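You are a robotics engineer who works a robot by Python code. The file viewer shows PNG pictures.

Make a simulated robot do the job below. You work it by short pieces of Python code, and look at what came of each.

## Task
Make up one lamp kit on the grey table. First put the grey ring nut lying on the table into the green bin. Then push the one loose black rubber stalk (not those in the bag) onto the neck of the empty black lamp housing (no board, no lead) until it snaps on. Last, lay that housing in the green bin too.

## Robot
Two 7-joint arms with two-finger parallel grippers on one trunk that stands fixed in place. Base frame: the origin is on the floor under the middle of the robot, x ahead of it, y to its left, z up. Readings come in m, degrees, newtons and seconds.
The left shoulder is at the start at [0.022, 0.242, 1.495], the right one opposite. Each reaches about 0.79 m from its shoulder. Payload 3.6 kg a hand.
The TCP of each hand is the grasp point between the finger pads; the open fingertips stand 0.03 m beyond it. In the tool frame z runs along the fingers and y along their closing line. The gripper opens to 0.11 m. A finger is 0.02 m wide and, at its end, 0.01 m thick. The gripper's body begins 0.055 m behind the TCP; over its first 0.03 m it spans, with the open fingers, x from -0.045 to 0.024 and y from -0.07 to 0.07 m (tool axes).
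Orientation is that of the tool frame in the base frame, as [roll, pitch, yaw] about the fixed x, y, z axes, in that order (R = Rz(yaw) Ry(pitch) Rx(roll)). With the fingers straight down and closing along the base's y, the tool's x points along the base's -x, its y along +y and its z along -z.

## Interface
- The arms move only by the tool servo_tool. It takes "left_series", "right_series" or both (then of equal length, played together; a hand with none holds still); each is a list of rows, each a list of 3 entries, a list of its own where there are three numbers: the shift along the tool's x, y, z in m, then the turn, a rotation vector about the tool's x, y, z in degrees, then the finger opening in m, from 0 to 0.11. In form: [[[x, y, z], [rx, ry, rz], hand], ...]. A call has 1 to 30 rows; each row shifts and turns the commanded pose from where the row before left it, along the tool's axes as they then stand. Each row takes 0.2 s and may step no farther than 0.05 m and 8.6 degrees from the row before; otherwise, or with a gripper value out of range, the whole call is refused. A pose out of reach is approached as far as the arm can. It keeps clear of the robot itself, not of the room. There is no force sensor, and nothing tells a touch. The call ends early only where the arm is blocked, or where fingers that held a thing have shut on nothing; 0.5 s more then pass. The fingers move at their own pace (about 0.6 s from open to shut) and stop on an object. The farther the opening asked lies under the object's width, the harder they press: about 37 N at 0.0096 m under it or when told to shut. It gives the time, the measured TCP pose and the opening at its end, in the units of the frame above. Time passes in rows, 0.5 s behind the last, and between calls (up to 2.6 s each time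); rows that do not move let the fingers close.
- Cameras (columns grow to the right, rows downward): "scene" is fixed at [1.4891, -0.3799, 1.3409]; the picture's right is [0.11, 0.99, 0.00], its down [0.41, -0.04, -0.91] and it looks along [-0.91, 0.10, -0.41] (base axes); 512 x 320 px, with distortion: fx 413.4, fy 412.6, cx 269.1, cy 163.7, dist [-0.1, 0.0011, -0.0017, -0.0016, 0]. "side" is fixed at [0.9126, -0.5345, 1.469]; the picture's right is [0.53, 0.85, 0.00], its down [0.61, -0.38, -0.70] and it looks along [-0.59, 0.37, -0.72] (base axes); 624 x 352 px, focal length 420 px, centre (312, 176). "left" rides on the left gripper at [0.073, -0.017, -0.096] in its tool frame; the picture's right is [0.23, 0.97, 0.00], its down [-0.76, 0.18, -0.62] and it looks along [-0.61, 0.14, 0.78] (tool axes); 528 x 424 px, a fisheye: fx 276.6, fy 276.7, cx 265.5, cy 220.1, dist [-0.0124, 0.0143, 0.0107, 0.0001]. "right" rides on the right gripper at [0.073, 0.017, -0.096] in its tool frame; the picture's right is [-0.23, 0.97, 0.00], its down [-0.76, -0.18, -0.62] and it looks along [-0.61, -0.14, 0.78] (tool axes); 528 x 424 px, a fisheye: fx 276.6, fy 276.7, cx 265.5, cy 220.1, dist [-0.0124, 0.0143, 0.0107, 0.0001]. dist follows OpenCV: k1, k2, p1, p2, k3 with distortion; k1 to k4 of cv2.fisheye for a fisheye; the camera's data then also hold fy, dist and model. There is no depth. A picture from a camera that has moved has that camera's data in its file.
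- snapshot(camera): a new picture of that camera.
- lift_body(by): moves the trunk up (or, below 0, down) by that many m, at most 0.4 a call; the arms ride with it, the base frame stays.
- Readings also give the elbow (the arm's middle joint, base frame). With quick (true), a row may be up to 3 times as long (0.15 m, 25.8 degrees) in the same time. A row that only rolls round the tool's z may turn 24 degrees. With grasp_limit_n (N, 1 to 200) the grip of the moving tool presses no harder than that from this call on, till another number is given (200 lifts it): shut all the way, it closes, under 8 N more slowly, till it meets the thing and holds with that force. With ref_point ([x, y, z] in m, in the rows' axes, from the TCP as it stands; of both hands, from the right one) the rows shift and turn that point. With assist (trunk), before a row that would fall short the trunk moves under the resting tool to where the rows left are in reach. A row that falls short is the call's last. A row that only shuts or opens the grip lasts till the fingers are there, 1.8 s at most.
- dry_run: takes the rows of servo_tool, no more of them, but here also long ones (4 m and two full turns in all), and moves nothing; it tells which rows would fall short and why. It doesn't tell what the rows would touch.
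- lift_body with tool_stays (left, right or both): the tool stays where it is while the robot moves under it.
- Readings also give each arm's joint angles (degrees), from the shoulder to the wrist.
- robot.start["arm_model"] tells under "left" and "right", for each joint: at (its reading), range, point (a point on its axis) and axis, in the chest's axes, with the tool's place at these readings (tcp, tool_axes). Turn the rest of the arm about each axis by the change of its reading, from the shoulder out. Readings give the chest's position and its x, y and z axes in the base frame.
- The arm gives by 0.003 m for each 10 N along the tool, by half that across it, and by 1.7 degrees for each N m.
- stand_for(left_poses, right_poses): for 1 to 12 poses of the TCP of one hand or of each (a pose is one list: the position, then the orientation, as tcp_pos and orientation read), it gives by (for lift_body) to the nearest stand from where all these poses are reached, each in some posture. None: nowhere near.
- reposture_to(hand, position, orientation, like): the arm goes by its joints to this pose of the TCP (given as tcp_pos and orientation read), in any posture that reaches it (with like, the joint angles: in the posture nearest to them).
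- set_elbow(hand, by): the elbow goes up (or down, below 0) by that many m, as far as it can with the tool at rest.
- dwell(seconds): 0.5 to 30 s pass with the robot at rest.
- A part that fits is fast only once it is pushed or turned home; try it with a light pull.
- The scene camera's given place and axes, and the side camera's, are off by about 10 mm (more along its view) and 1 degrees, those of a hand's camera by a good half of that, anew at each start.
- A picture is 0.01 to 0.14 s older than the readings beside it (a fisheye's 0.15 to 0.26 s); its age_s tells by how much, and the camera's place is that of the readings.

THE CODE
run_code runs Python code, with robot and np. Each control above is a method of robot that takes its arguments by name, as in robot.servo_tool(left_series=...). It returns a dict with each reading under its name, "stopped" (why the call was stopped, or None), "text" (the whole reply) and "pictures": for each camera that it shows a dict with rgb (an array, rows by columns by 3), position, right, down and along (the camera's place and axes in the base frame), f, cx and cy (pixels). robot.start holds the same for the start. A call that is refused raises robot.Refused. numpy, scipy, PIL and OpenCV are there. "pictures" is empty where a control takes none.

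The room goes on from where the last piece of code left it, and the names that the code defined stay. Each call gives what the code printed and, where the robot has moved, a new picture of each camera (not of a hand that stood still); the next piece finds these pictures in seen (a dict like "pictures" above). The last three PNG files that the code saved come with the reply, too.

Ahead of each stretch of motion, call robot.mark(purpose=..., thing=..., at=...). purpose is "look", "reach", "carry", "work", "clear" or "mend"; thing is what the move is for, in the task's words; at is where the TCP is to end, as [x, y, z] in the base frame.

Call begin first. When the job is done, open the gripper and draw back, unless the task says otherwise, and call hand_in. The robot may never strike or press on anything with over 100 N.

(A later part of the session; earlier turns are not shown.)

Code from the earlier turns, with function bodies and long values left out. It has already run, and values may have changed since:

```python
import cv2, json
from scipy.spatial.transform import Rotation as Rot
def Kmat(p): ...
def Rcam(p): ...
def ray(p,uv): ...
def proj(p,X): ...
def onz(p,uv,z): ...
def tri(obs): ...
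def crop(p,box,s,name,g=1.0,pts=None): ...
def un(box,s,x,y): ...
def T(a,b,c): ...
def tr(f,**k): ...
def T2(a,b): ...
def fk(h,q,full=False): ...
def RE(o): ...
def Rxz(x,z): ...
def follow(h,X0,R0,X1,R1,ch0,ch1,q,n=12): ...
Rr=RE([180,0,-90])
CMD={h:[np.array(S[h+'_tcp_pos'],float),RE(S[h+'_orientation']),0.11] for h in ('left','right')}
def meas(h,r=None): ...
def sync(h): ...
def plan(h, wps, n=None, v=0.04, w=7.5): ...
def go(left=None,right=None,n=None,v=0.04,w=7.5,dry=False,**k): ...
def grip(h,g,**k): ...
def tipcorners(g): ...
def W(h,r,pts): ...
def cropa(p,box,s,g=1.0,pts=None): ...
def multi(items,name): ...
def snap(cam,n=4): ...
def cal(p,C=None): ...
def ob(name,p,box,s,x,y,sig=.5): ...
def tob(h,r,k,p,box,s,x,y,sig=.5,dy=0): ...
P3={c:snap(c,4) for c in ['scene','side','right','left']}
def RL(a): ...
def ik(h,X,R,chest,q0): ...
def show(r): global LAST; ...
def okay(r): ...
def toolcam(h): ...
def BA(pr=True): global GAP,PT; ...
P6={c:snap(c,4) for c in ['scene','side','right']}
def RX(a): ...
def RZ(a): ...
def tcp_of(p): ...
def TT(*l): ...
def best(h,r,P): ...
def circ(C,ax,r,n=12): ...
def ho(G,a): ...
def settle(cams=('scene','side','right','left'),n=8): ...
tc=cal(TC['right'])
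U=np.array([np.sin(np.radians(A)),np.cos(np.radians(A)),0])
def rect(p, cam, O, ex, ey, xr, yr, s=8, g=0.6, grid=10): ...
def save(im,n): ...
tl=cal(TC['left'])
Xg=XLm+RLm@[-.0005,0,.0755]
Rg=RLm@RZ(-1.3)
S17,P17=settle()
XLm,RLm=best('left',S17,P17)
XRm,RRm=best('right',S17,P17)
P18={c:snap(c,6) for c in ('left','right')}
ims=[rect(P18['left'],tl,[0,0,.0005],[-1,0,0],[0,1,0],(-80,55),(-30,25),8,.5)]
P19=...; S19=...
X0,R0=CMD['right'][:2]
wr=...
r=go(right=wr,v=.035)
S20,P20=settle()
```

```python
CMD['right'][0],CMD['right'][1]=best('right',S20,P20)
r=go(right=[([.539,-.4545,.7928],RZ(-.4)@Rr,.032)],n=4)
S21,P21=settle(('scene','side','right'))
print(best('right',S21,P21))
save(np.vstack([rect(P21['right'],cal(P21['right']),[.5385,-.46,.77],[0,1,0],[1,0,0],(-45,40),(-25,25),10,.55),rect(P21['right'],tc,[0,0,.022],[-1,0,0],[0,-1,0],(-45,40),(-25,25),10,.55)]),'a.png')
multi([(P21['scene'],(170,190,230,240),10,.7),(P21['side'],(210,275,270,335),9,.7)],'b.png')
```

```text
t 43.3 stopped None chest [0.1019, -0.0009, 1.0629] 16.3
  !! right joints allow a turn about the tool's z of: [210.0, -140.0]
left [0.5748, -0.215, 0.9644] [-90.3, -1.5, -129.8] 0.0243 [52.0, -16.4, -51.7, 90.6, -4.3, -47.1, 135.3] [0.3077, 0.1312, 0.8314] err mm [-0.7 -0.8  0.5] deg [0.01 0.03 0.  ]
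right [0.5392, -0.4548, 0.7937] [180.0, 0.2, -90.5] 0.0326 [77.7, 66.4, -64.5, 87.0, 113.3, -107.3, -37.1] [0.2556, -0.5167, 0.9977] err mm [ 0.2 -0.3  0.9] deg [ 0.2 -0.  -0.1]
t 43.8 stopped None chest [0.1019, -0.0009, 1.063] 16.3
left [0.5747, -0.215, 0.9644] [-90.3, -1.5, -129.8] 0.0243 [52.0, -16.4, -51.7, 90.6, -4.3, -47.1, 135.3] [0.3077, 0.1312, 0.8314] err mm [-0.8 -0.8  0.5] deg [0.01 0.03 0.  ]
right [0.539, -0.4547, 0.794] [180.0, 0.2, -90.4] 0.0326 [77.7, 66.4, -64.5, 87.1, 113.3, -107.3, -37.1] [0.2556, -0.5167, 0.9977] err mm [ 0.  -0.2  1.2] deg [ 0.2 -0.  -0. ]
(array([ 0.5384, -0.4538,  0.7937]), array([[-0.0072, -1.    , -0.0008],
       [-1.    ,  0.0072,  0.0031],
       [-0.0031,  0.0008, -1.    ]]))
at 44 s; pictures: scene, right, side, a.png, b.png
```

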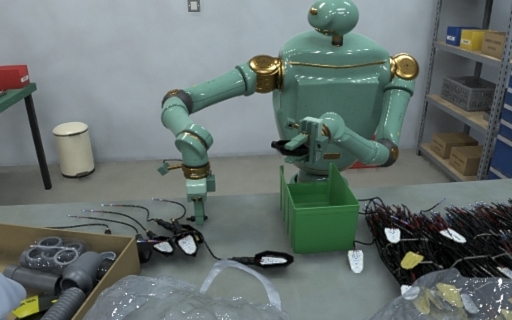

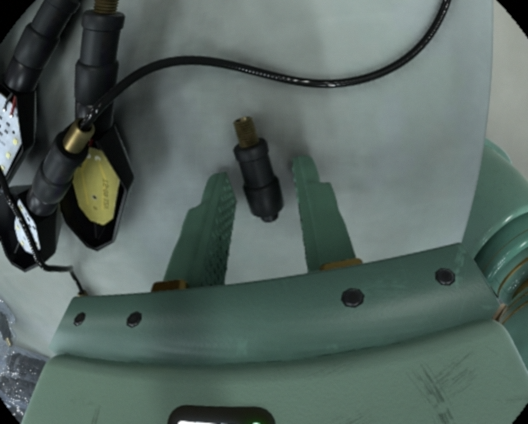

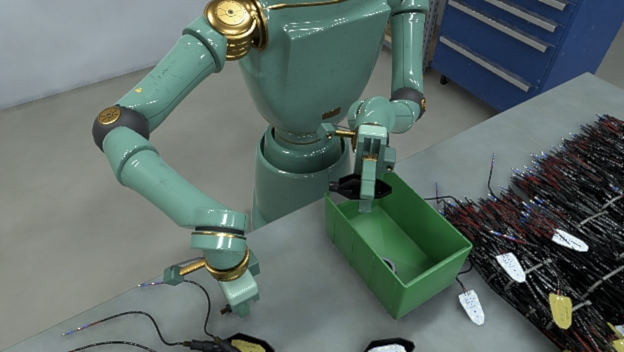

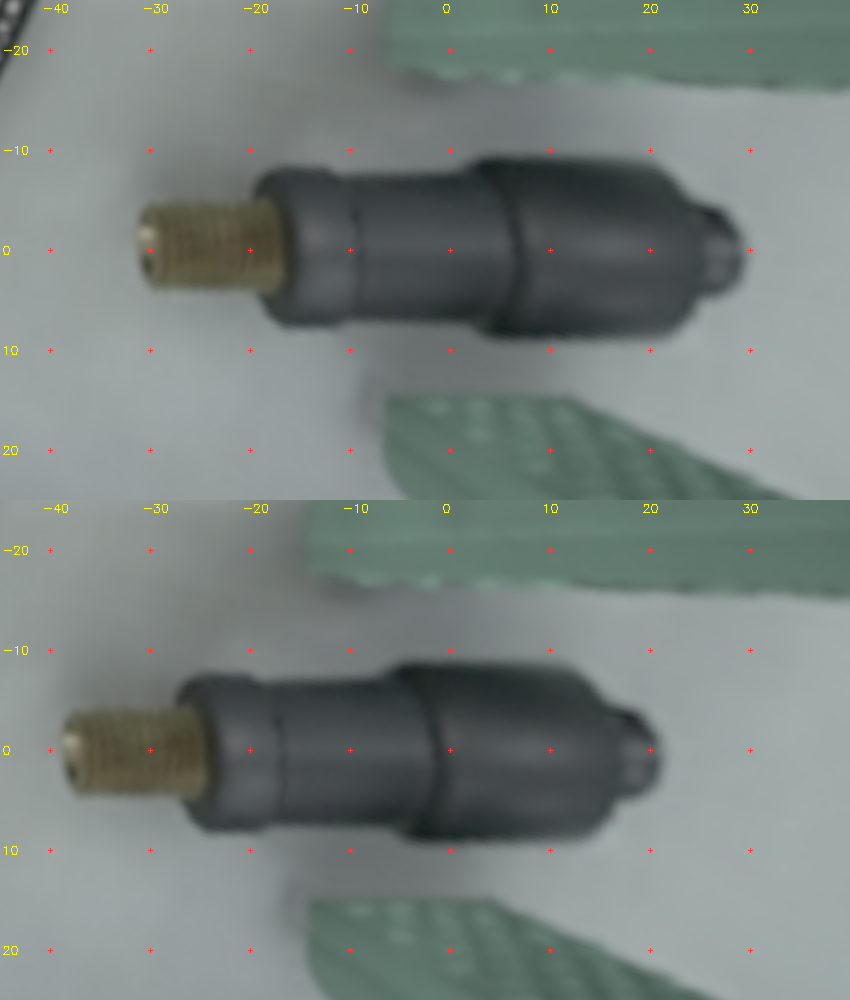

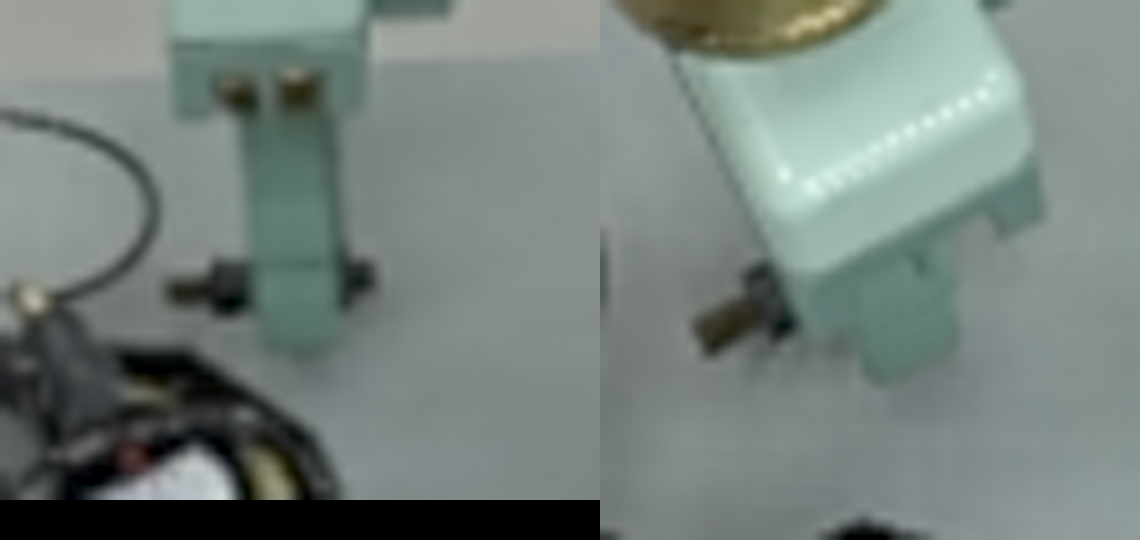

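```python
r=robot.servo_tool(right_series=[[[0,0,.0008],[0,0,0],.022],[[0,0,0],[0,0,0],0.0]]);CMD['right'][2]=0.0;show(r)
S22=r;P22={c:snap(c,6) for c in ('right','scene')}
CMD['right'][0],CMD['right'][1]=best('right',S22,P22)
ims=[rect(P22['right'],tc,[0,0,.022],[-1,0,0],[0,-1,0],(-45,40),(-18,18),10,.55)]
if r['right_opening']>.011:
    robot.mark(purpose='carry',thing='loose black rubber stalk',at=[.515,-.287,.988])
    r=go(right=[(CMD['right'][0]+[0,.002,.025],None,None)],n=3)
    S23,P23=settle(('scene','side','right'))
    ims.append(rect(P23['right'],tc,[0,0,.022],[-1,0,0],[0,-1,0],(-45,40),(-18,18),10,.55))
    multi([(P23['scene'],(170,180,230,240),10,.7),(P23['side'],(205,270,270,335),9,.7)],'b.png')
save(np.vstack(ims),'a.png')
```

```text
t 44.8 stopped None chest [0.1019, -0.0009, 1.0629] 16.3
  !! right joints allow a turn about the tool's z of: [210.0, -140.0]
left [0.5748, -0.215, 0.9643] [-90.3, -1.5, -129.8] 0.0243 [52.0, -16.4, -51.7, 90.6, -4.3, -47.1, 135.3] [0.3077, 0.1312, 0.8314] err mm [-0.7 -0.8  0.4] deg [0.01 0.03 0.  ]
right [0.5379, -0.4548, 0.7932] [-179.6, 0.1, -90.4] 0.0163 [77.3, 66.8, -64.3, 87.6, 112.8, -106.6, -37.3] [0.2538, -0.517, 0.9958] err mm [-1.1 -0.3  0.4] deg [ 0.1 -0.4 -0. ]
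t 45.9 stopped None chest [0.1018, -0.0009, 1.063] 16.3
  !! right joints allow a turn about the tool's z of: [210.0, -140.0]
left [0.5747, -0.215, 0.9643] [-90.3, -1.5, -129.8] 0.0243 [52.0, -16.4, -51.7, 90.6, -4.3, -47.1, 135.3] [0.3077, 0.1312, 0.8314] err mm [-0.8 -0.8  0.4] deg [0.01 0.03 0.  ]
right [0.5371, -0.4527, 0.8158] [-179.6, 0.1, -90.5] 0.0163 [80.1, 67.4, -64.1, 88.8, 116.1, -110.8, -34.6] [0.2548, -0.5203, 1.0048] err mm [-1.2 -0.3 -1.8] deg [-0.01 -0.05 -0.13]
t 46.4 stopped None chest [0.1019, -0.0009, 1.0629] 16.3
left [0.5747, -0.215, 0.9644] [-90.3, -1.5, -129.8] 0.0243 [52.0, -16.4, -51.7, 90.6, -4.3, -47.1, 135.3] [0.3077, 0.1312, 0.8314] err mm [-0.8 -0.8  0.5] deg [0.01 0.03 0.  ]
right [0.5372, -0.4526, 0.8158] [-179.6, 0.1, -90.4] 0.0163 [80.1, 67.4, -64.1, 88.8, 116.1, -110.8, -34.6] [0.2548, -0.5203, 1.0048] err mm [-1.1 -0.2 -1.8] deg [-0.01 -0.05 -0.03]
at 46 s; pictures: scene, right, side, b.png, a.png
```

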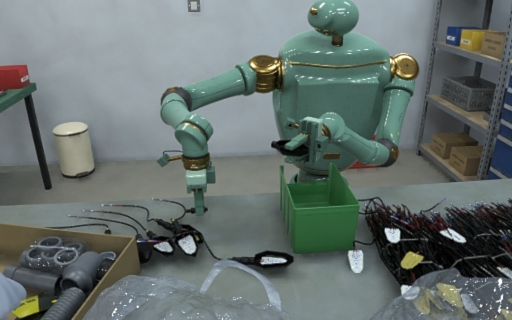

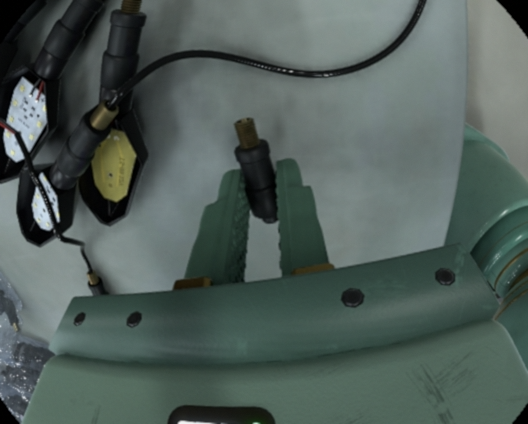

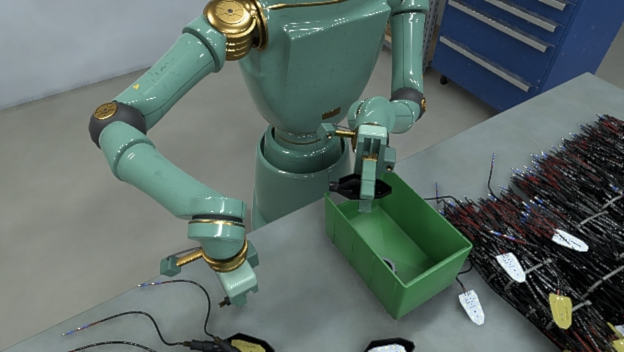

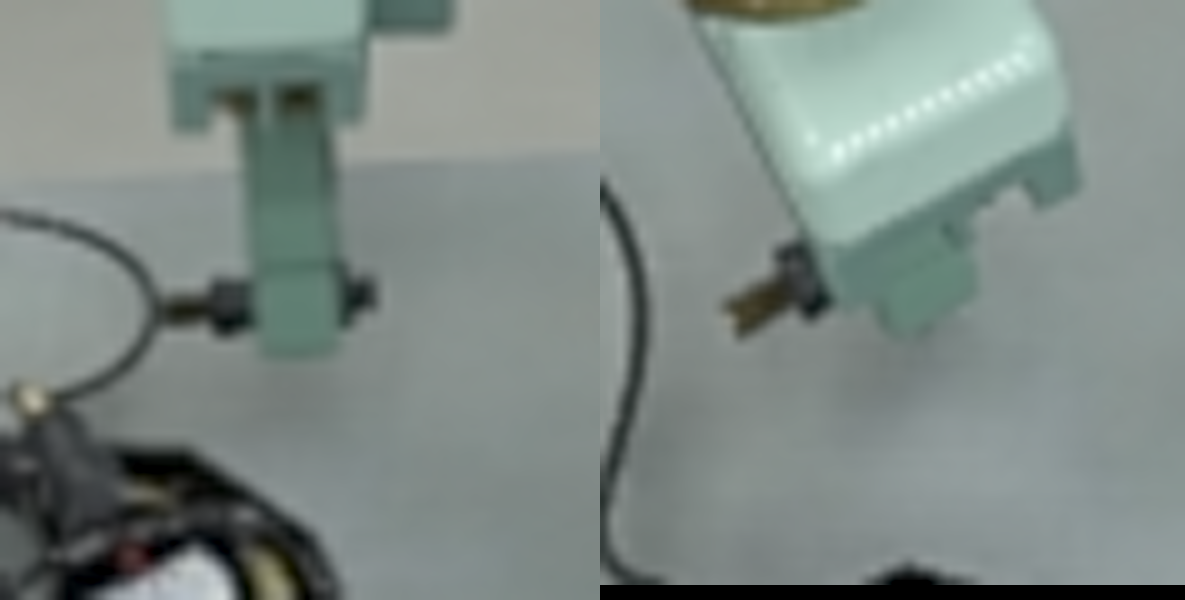

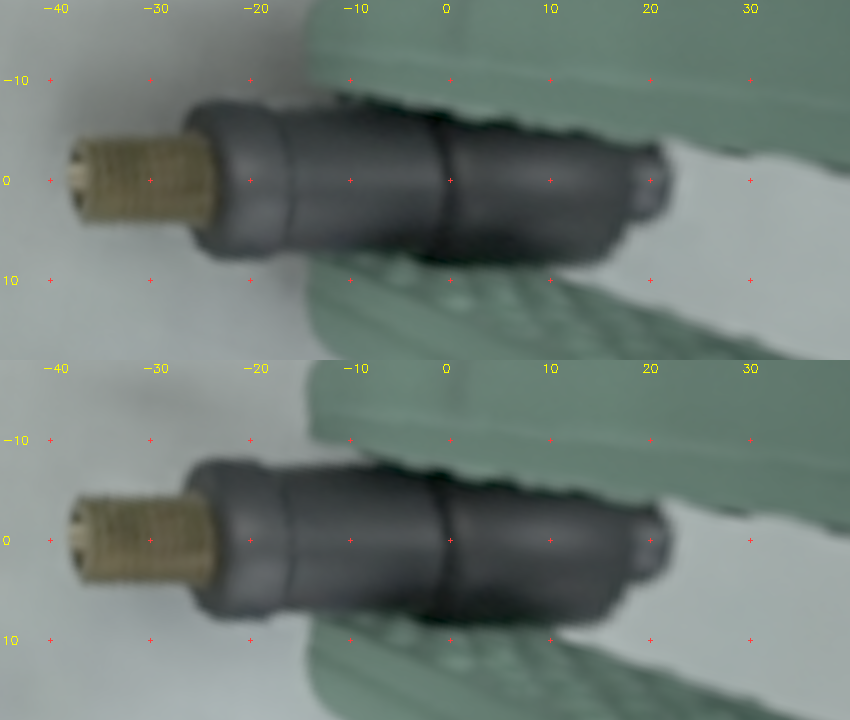

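```python
def RY(a): return Rot.from_euler('y',a,degrees=True).as_matrix()
CMD['right'][0],CMD['right'][1]=best('right',S23,P23)
XLm,RLm=best('left',S20,P20);CMD['left'][0],CMD['left'][1]=XLm,RLm
mouthL=np.array([.0622,-.0022,.0005]);tipR=np.array([-.0185,0,.0212])
M0=np.array([[1,0,0],[0,0,1],[0,-1,0.]])
Rins=RLm@M0@RY(3.3);dR=np.array([-np.cos(np.radians(3.3)),0,-np.sin(np.radians(3.3))]);print(RLm.T@Rins@dR)
Uh=-RLm[:,0];Xpre=XLm+RLm@mouthL-.012*Uh-Rins@tipR;print(Xpre,Uh)
wr=[([.530,-.435,.88],RZ(-8)@RX(-1)@Rr,None),([.505,-.365,.965],RZ(-28)@RX(-3)@Rr,None),(Xpre-.03*Uh,Rins,None),(Xpre,Rins,None)]
go(right=wr,dry=True,v=.028)
robot.mark(purpose='carry',thing='loose black rubber stalk',at=Xpre.tolist())
r=go(right=wr,v=.028)
S24,P24=settle(n=12)
def views(P,r):
    XLm,RLm=best('left',r,P);XRm,RRm=best('right',r,P)
    print('tip in left',RLm.T@(XRm+RRm@tipR-XLm),'dir',RLm.T@RRm@dR)
    save(rect(P['left'],tl,[0,0,.0005],[-1,0,0],[0,1,0],(-95,-30),(-20,16),18,.5,5),'a.png')
    save(rect(P['right'],tc,tipR,dR,[0,-1,0],(-62,65),(-30,30),10,.45,5),'b.png')
    multi([(P['scene'],(235,115,315,175),8,.7),(P['side'],(290,160,400,220),6,.7)],'c.png')
views(P24,S24)
```

```text
[-1.  0.  0.]
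[ 0.5174 -0.2849  0.9913] [ 0.64    0.7679 -0.0259]
11 rows: every row is in reach
t 49.0 stopped None chest [0.1014, -0.0018, 1.0632] 16.3
  !! right joints allow a turn about the tool's z of: [160.0, -240.0]
left [0.5747, -0.2151, 0.9642] [-90.3, -1.5, -129.8] 0.0243 [51.9, -16.4, -51.7, 90.5, -4.4, -46.9, 135.3] [0.3064, 0.133, 0.8319] err mm [-0.3 -0.3 -0.3] deg [0.01 0.04 0.01]
right [0.5209, -0.286, 0.9924] [179.5, -5.0, -129.7] 0.0163 [122.4, 51.6, -89.4, 99.8, 153.3, -135.2, 49.8] [0.3283, -0.4685, 1.1189] err mm [ 3.5 -1.1  1.1] deg [-0.02  0.32  0.07]
t 49.5 stopped None chest [0.1014, -0.0016, 1.0632] 16.3
left [0.5748, -0.2148, 0.9644] [-90.3, -1.5, -129.8] 0.0243 [51.9, -16.4, -51.7, 90.5, -4.4, -46.9, 135.3] [0.3064, 0.133, 0.8319] err mm [-0.2  0.  -0.1] deg [0.01 0.04 0.01]
right [0.5206, -0.286, 0.9927] [179.5, -5.0, -129.7] 0.0163 [122.4, 51.7, -89.3, 99.9, 153.4, -135.2, 49.7] [0.3255, -0.4696, 1.1183] err mm [ 3.2 -1.1  1.4] deg [-0.02  0.32  0.07]
tip in left [ 0.0728 -0.0031  0.0027] dir [-1.      0.0035 -0.0012]
at 49 s; pictures: scene, right, side, a.png, b.png, c.png
```

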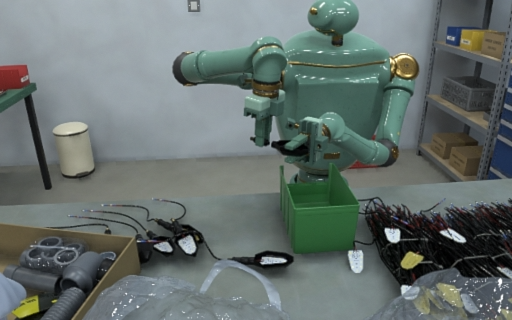

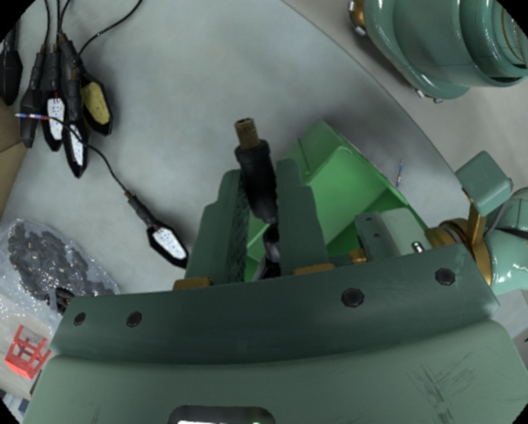

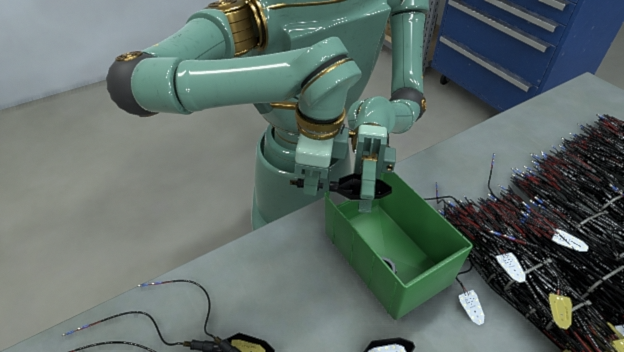

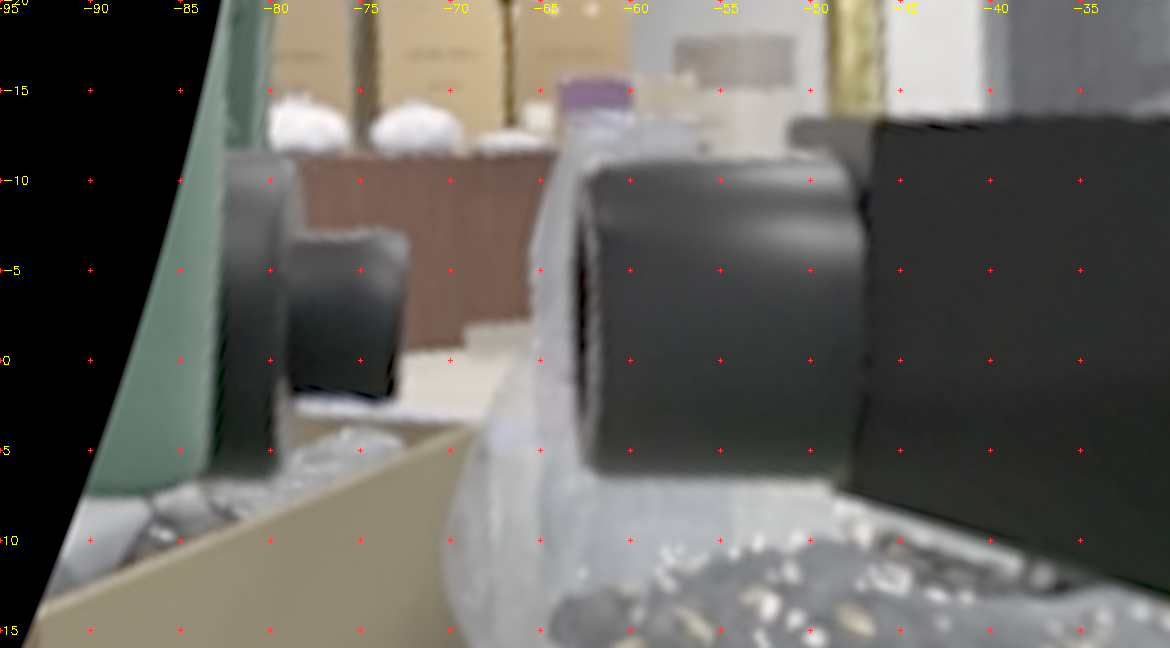

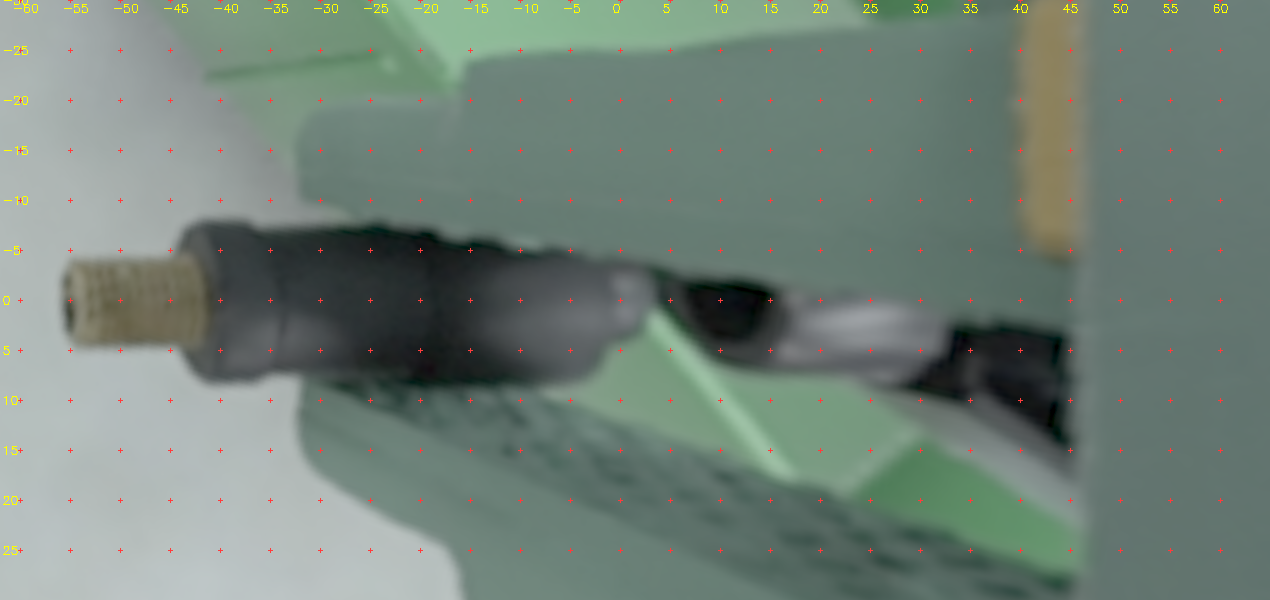

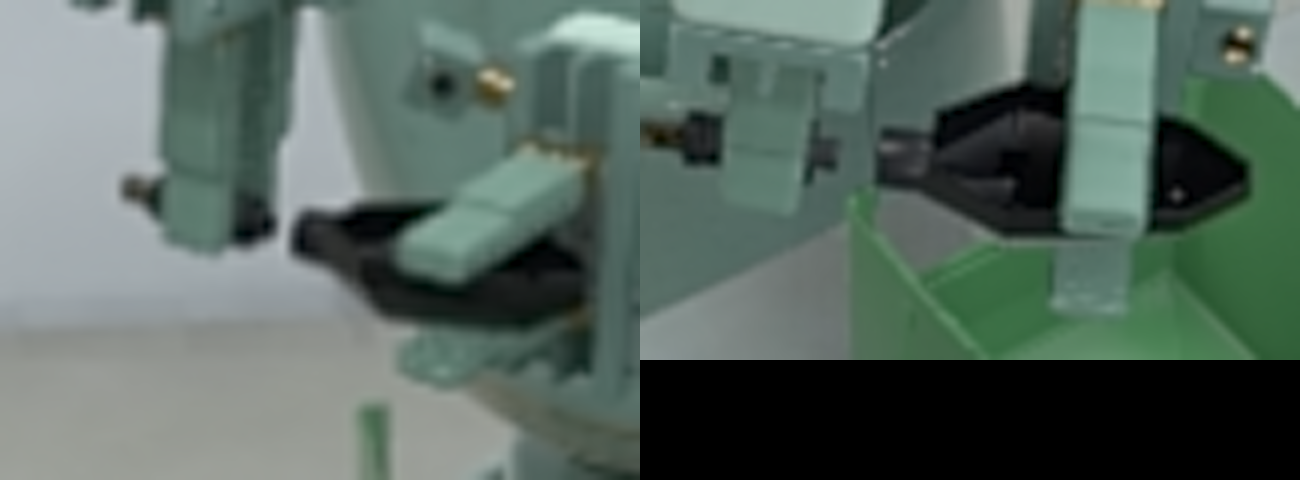

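```python
def rel(steps,h='right',g=None,**k):
    # steps: (advance along the stalk, tool y, tool z) in mm
    g=CMD[h][2] if g is None else g
    rows=[[((a*dR+np.array([0,y,z]))/1000).tolist(),[0,0,0],g] for a,y,z in steps]
    r=robot.servo_tool(**{h+'_series':rows},**k);CMD[h][0]=CMD[h][0]+CMD[h][1]@np.sum([x[0] for x in rows],0);show(r)
    return r,{c:snap(c,10) for c in ('scene','side','right','left')}
CMD['right'][0],CMD['right'][1]=best('right',S24,P24)
robot.mark(purpose='work',thing='loose black rubber stalk',at=(CMD['right'][0]+.017*Uh).tolist())
S25,P25=rel([(3,.9,.25),(4.5,.4,0),(0,0,0)])
views(P25,S25)
```

```text
t 50.3 stopped None chest [0.1014, -0.0016, 1.0632] 16.3
  !! right joints allow a turn about the tool's z of: [160.0, -240.0]
left [0.5747, -0.215, 0.9644] [-90.3, -1.5, -129.8] 0.0243 [51.9, -16.4, -51.7, 90.5, -4.4, -46.9, 135.3] [0.3064, 0.133, 0.8319] err mm [-0.3 -0.2 -0.1] deg [0.01 0.04 0.01]
right [0.5231, -0.2774, 0.9913] [179.5, -5.0, -129.7] 0.0163 [122.2, 50.4, -89.3, 99.0, 153.0, -134.7, 49.9] [0.3353, -0.4635, 1.1201] err mm [-0.9  1.2 -0.5] deg [-0.05 -0.03  0.01]
tip in left [ 0.0645 -0.0022  0.0003] dir [-1.      0.0035 -0.0004]
at 50 s; pictures: scene, right, side, a.png, b.png, c.png
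```

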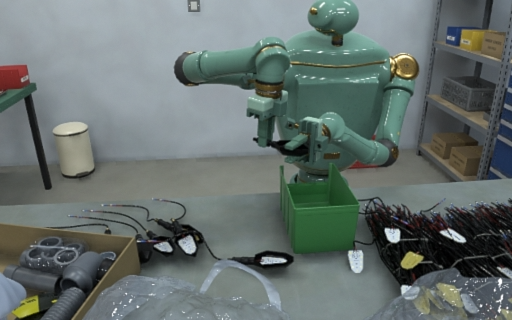

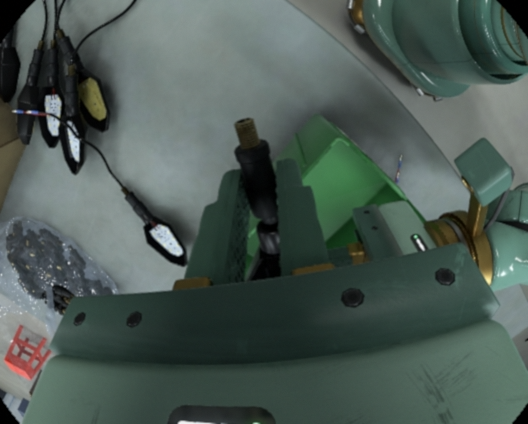

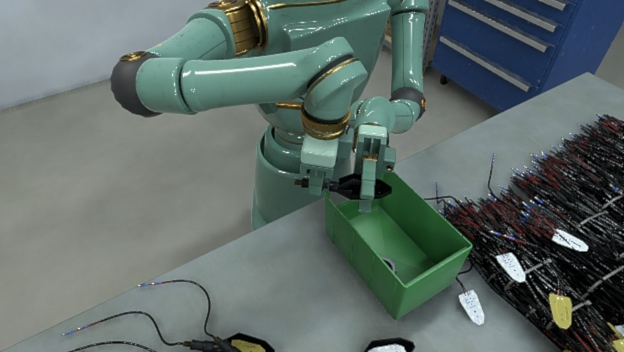

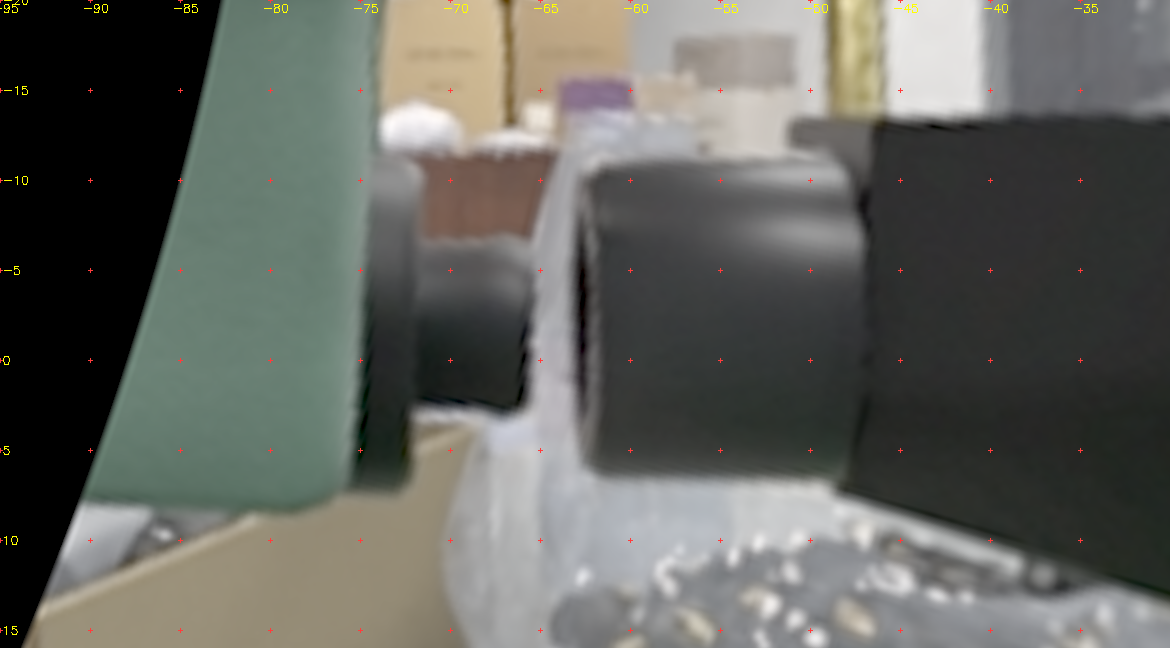

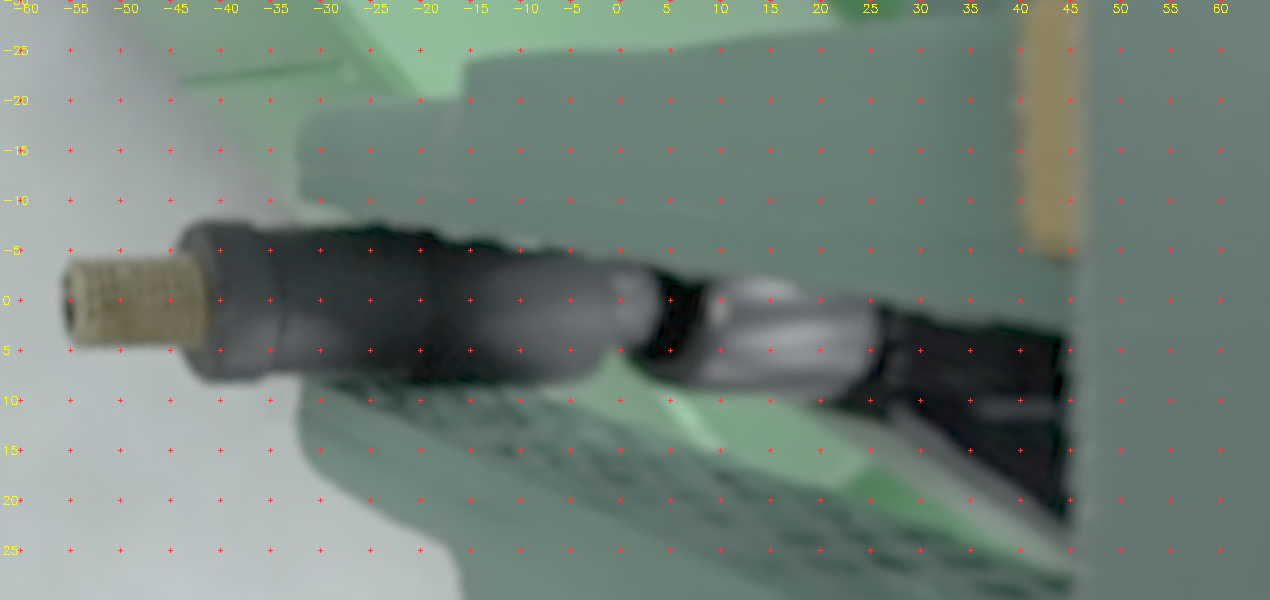

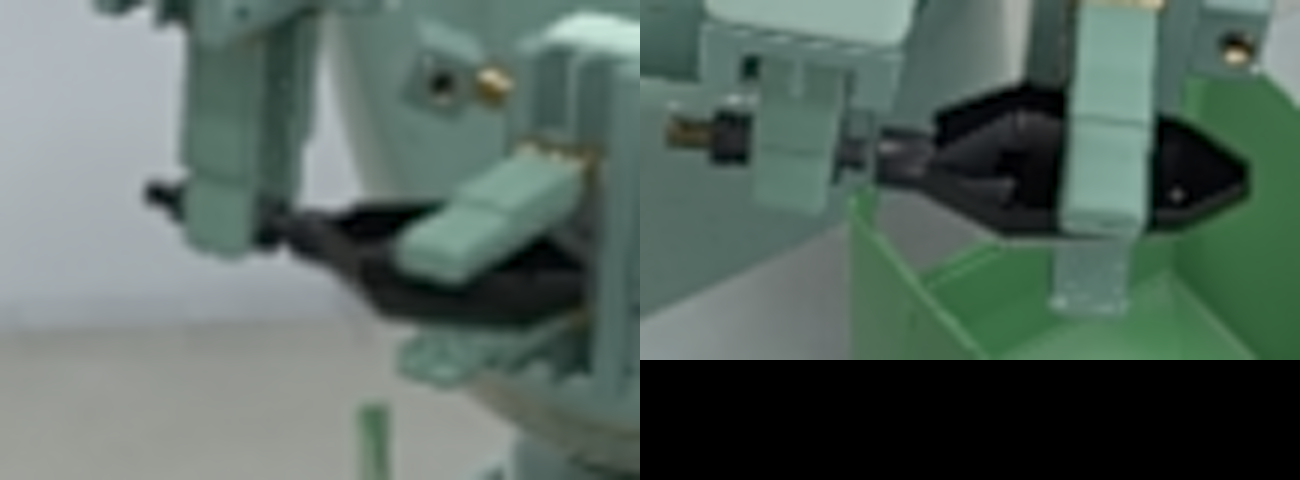

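```python
S26,P26=rel([(2,-.4,-.25),(2.5,0,0),(2.5,0,0),(2.5,0,0),(0,0,0)])
views(P26,S26)
```

```text
t 51.4 stopped None chest [0.1014, -0.0017, 1.0632] 16.3
  !! right joints allow a turn about the tool's z of: [160.0, -240.0]
left [0.5748, -0.2132, 0.965] [-90.3, -1.6, -129.6] 0.0243 [51.7, -16.4, -51.5, 90.6, -4.6, -47.1, 135.4] [0.3045, 0.1292, 0.8281] err mm [-0.2  1.6  0.5] deg [-0.07  0.1   0.21]
right [0.5302, -0.2722, 0.9908] [179.4, -4.8, -130.0] 0.0163 [122.0, 48.8, -89.3, 97.6, 152.6, -134.3, 50.0] [0.3367, -0.457, 1.1182] err mm [-0.2 -0.7 -0.9] deg [ 0.17 -0.08 -0.3 ]
tip in left [ 0.0566 -0.0017  0.002 ] dir [-1.     -0.0008  0.0083]
at 51 s; pictures: scene, right, side, a.png, b.png, c.png
```

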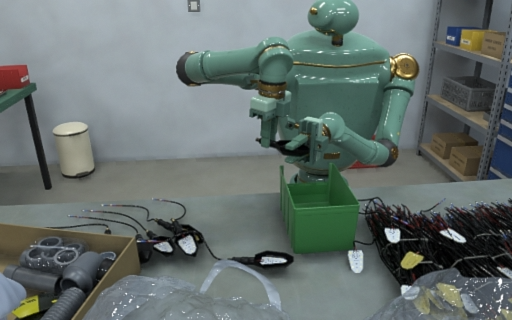

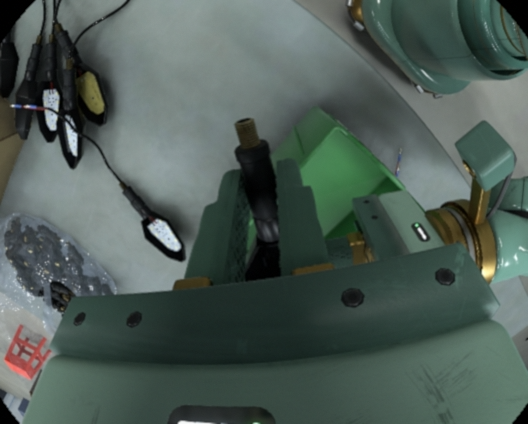

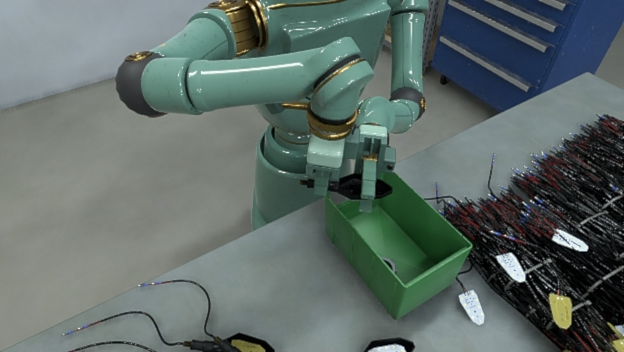

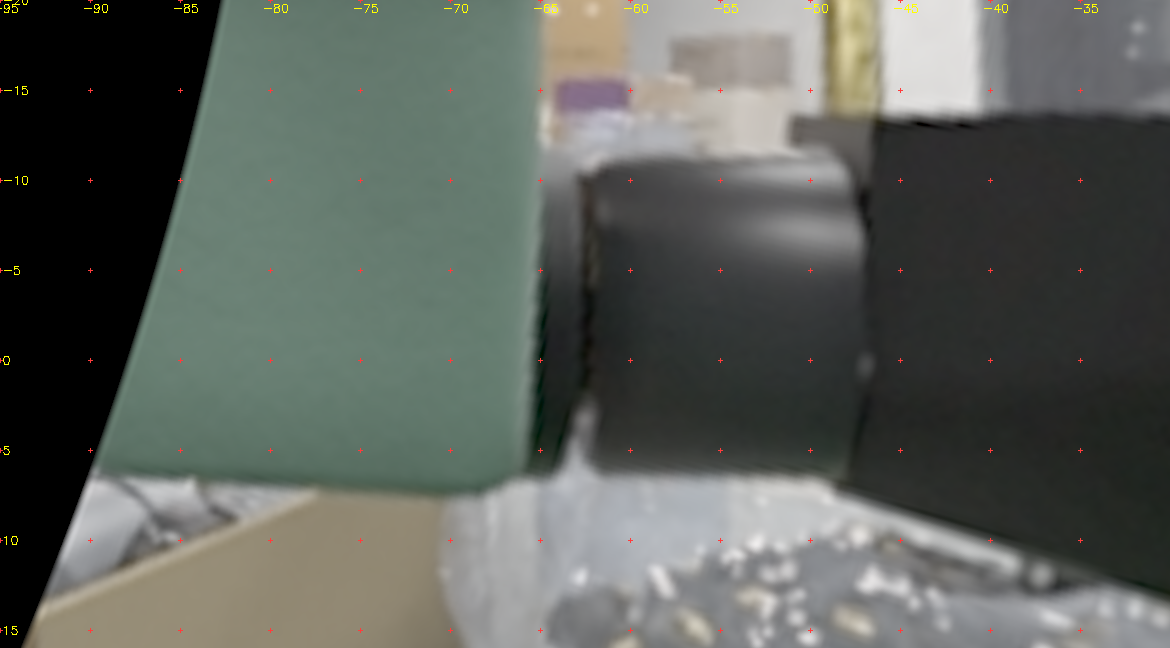

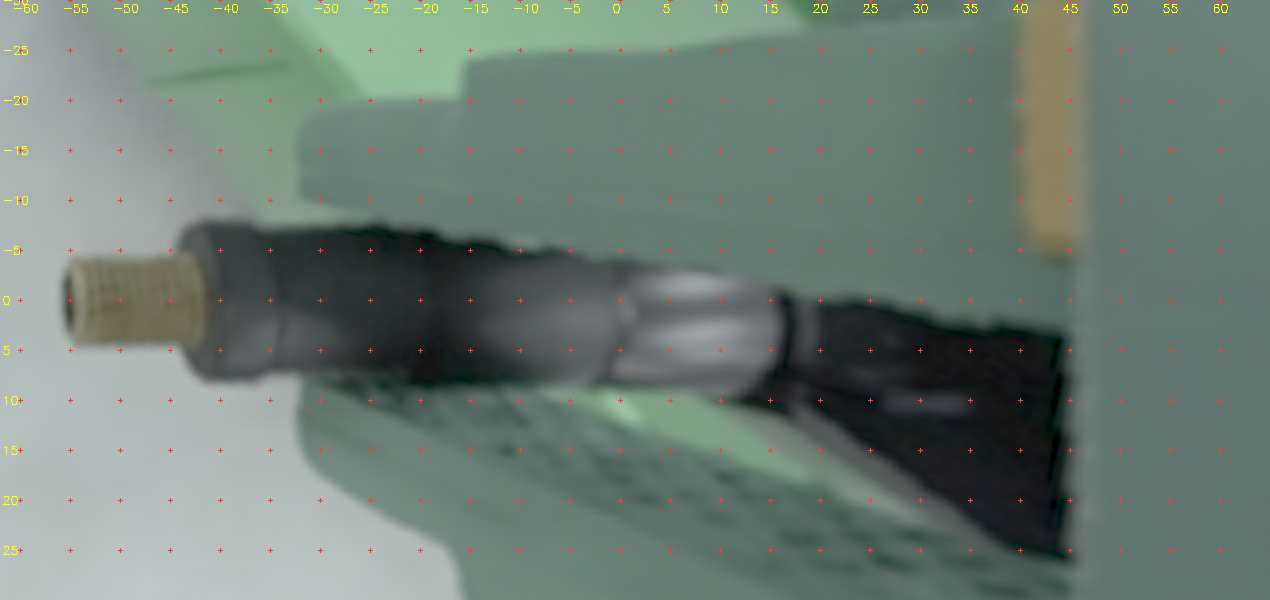

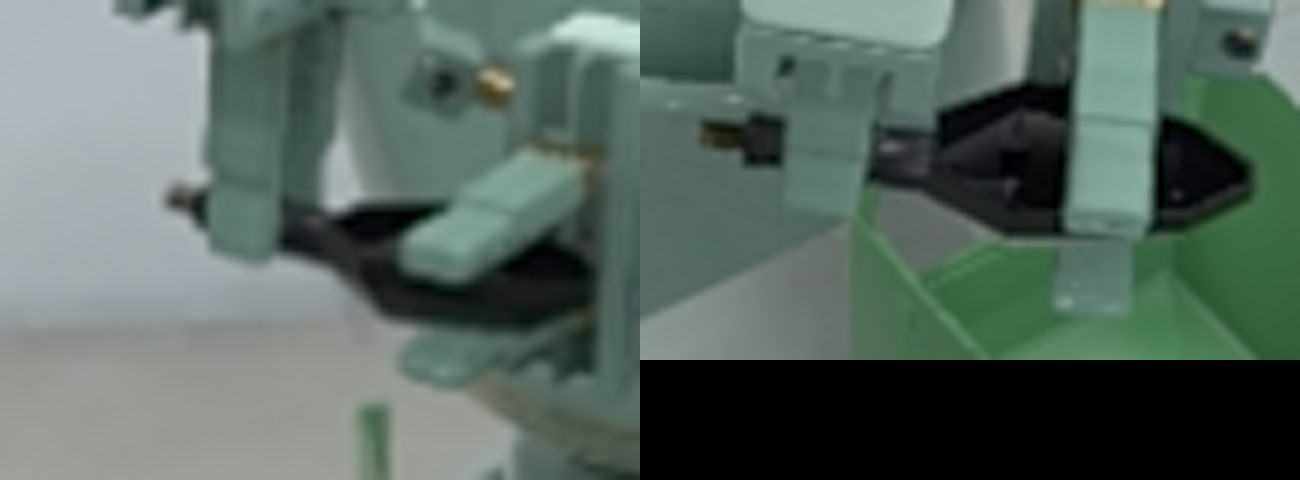

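```python
S27,P27=rel([(1.7,0,0),(1.7,0,0),(1.6,0,0),(0,0,0)])
views(P27,S27)
def joint(Ps): save(np.hstack([rect(P['left'],tl,[0,0,.0005],[-1,0,0],[0,1,0],(-70,-52),(-16,12),22,.5,5) for P in Ps]),'c.png')
joint([P25,P26,P27])
```

```text
t 52.3 stopped None chest [0.1014, -0.0016, 1.0632] 16.3
  !! right joints allow a turn about the tool's z of: [160.0, -240.0]
left [0.5779, -0.2104, 0.9628] [-90.4, -1.7, -129.4] 0.0243 [51.8, -16.2, -51.3, 90.6, -4.4, -47.0, 135.4] [0.3009, 0.1308, 0.8299] err mm [ 2.9  4.4 -1.7] deg [-0.08  0.24  0.4 ]
right [0.5326, -0.2693, 0.9913] [179.4, -5.1, -129.8] 0.0163 [121.9, 48.1, -89.4, 96.8, 152.6, -134.4, 49.8] [0.3414, -0.4524, 1.119] err mm [-1.  -1.6 -0.3] deg [-0.06  0.11 -0.1 ]
tip in left [ 0.0568 -0.0022  0.0011] dir [-1.      0.0012  0.0078]
at 52 s; pictures: scene, side, a.png, b.png, c.png
```

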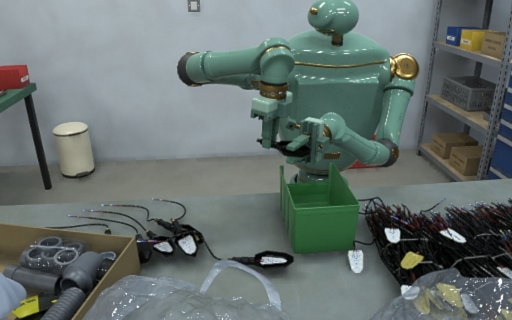

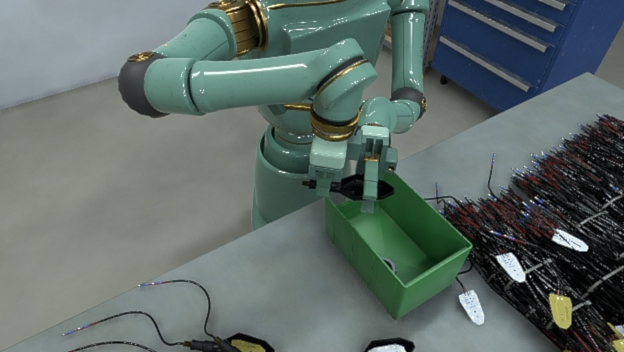

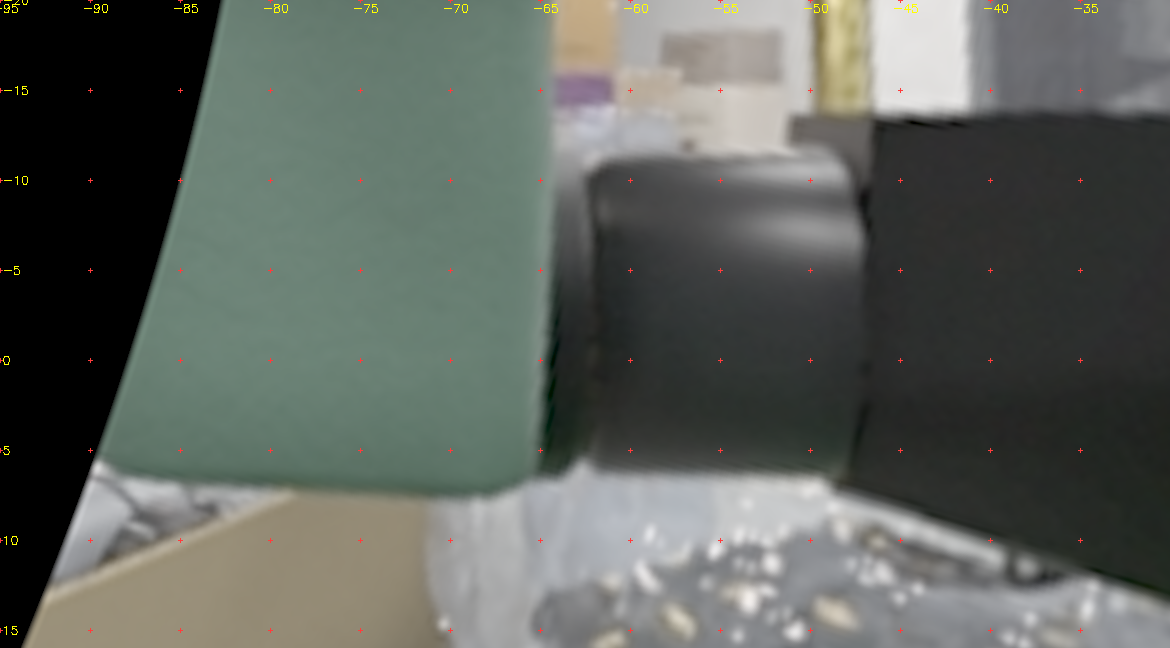

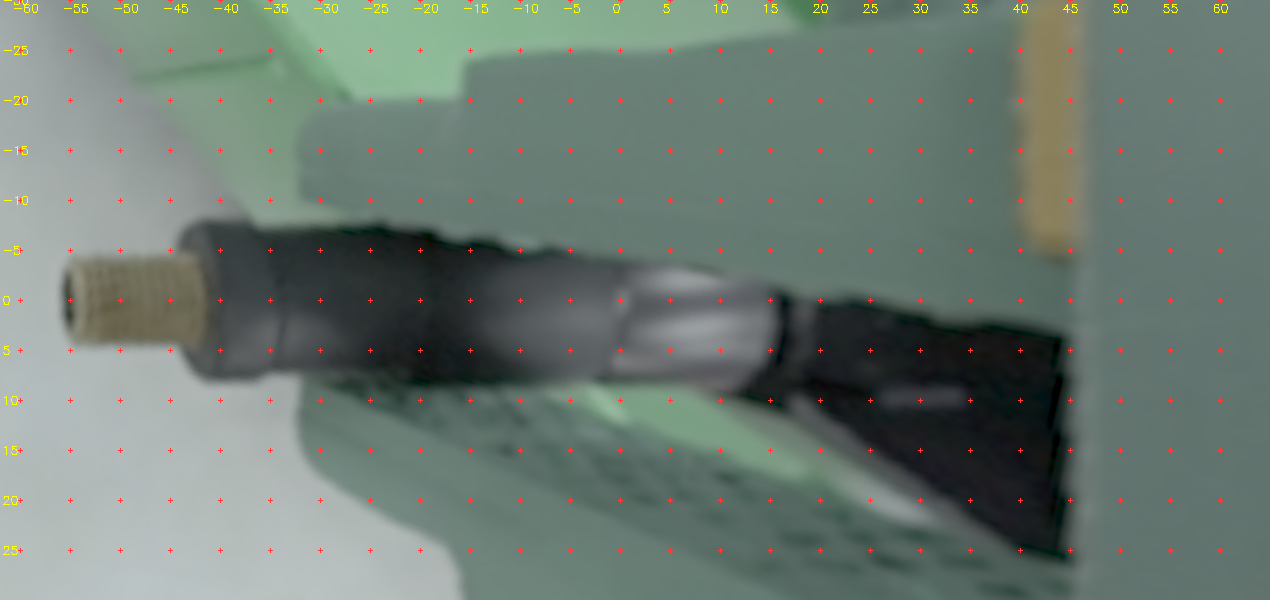

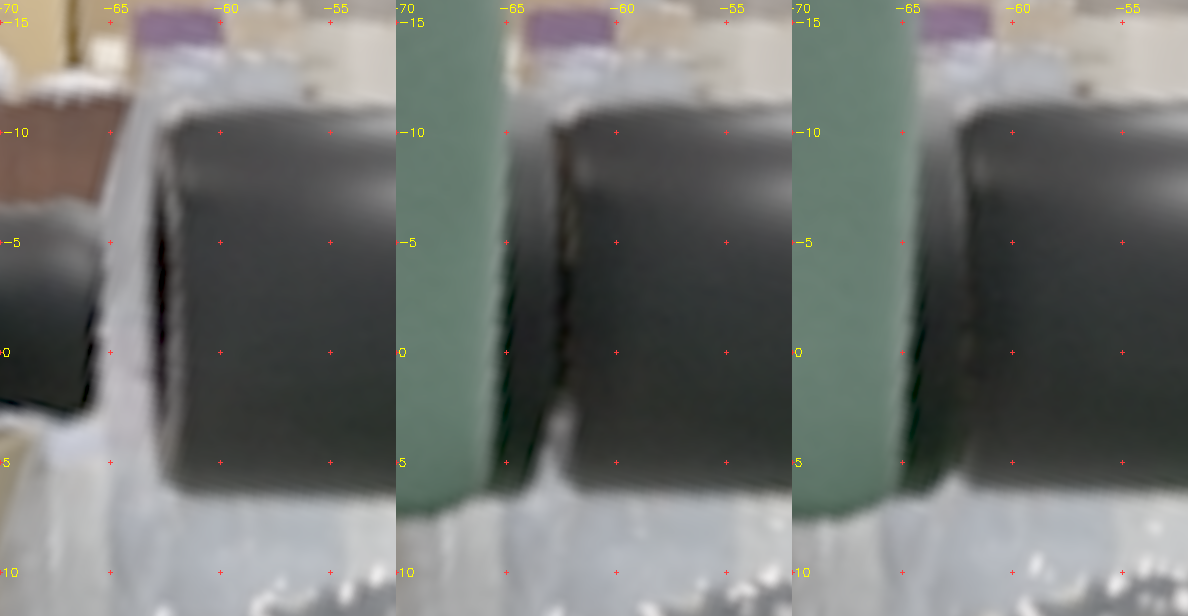

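```python
S28,P28=rel([(1.5,0,0),(0,0,0),(-3,0,0),(-3.5,0,0),(-1.5,0,0),(-1,0,0),(0,0,0),(0,0,0)])
views(P28,S28);joint([P26,P27,P28])
for P,s in ((P24,S24),(P25,S25),(P26,S26),(P27,S27),(P28,S28)):
    a=P['side']['f32'][130:175,362:392].mean(2);b=P25['side']['f32'][130:175,362:392].mean(2)
    wm=np.eye(2,3,dtype=np.float32);cv2.findTransformECC(b.astype(np.float32),a.astype(np.float32),wm,cv2.MOTION_TRANSLATION)
    a=P['left']['f32'][240:315,425:495].mean(2);b=P25['left']['f32'][240:315,425:495].mean(2)
    w2=np.eye(2,3,dtype=np.float32);cv2.findTransformECC(b.astype(np.float32),a.astype(np.float32),w2,cv2.MOTION_TRANSLATION)
    print('left along',round((best('left',s,P)[0]-XLm)@Uh*1000,1),'right along',round((best('right',s,P)[0]-Xpre)@Uh*1000,1),'side px',wm[:,2],'left px',w2[:,2])
```

```text
t 54.0 stopped None chest [0.1014, -0.0016, 1.0632] 16.3
  !! right joints allow a turn about the tool's z of: [160.0, -240.0]
left [0.5751, -0.2147, 0.9636] [-90.3, -1.5, -129.7] 0.0242 [51.7, -16.5, -51.7, 90.6, -4.6, -47.1, 135.3] [0.3043, 0.1319, 0.8298] err mm [ 0.1  0.1 -0.9] deg [0.01 0.04 0.11]
right [0.5284, -0.2726, 0.9909] [179.5, -4.7, -129.9] 0.0163 [122.2, 49.1, -89.4, 98.0, 152.5, -134.1, 50.0] [0.3384, -0.4592, 1.1188] err mm [-0.4  0.9 -0.9] deg [ 0.18 -0.23 -0.2 ]
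tip in left [ 0.057  -0.003   0.0006] dir [-1.      0.0009  0.0046]
left along 0.2 right along 1.6 side px [0.118  0.0263] left px [ 0.0297 -0.0827]
left along -0.0 right along 9.8 side px [0. 0.] left px [0. 0.]
left along 0.7 right along 18.4 side px [0.387  0.0363] left px [-0.0196 -0.4768]
left along 4.7 right along 22.3 side px [2.3171 0.5725] left px [ 0.6262 -3.0202]
left along -0.3 right along 16.9 side px [-0.5807 -0.186 ] left px [-0.6659 -0.4159]
at 54 s; pictures: scene, right, left, side, a.png, b.png, c.png
```

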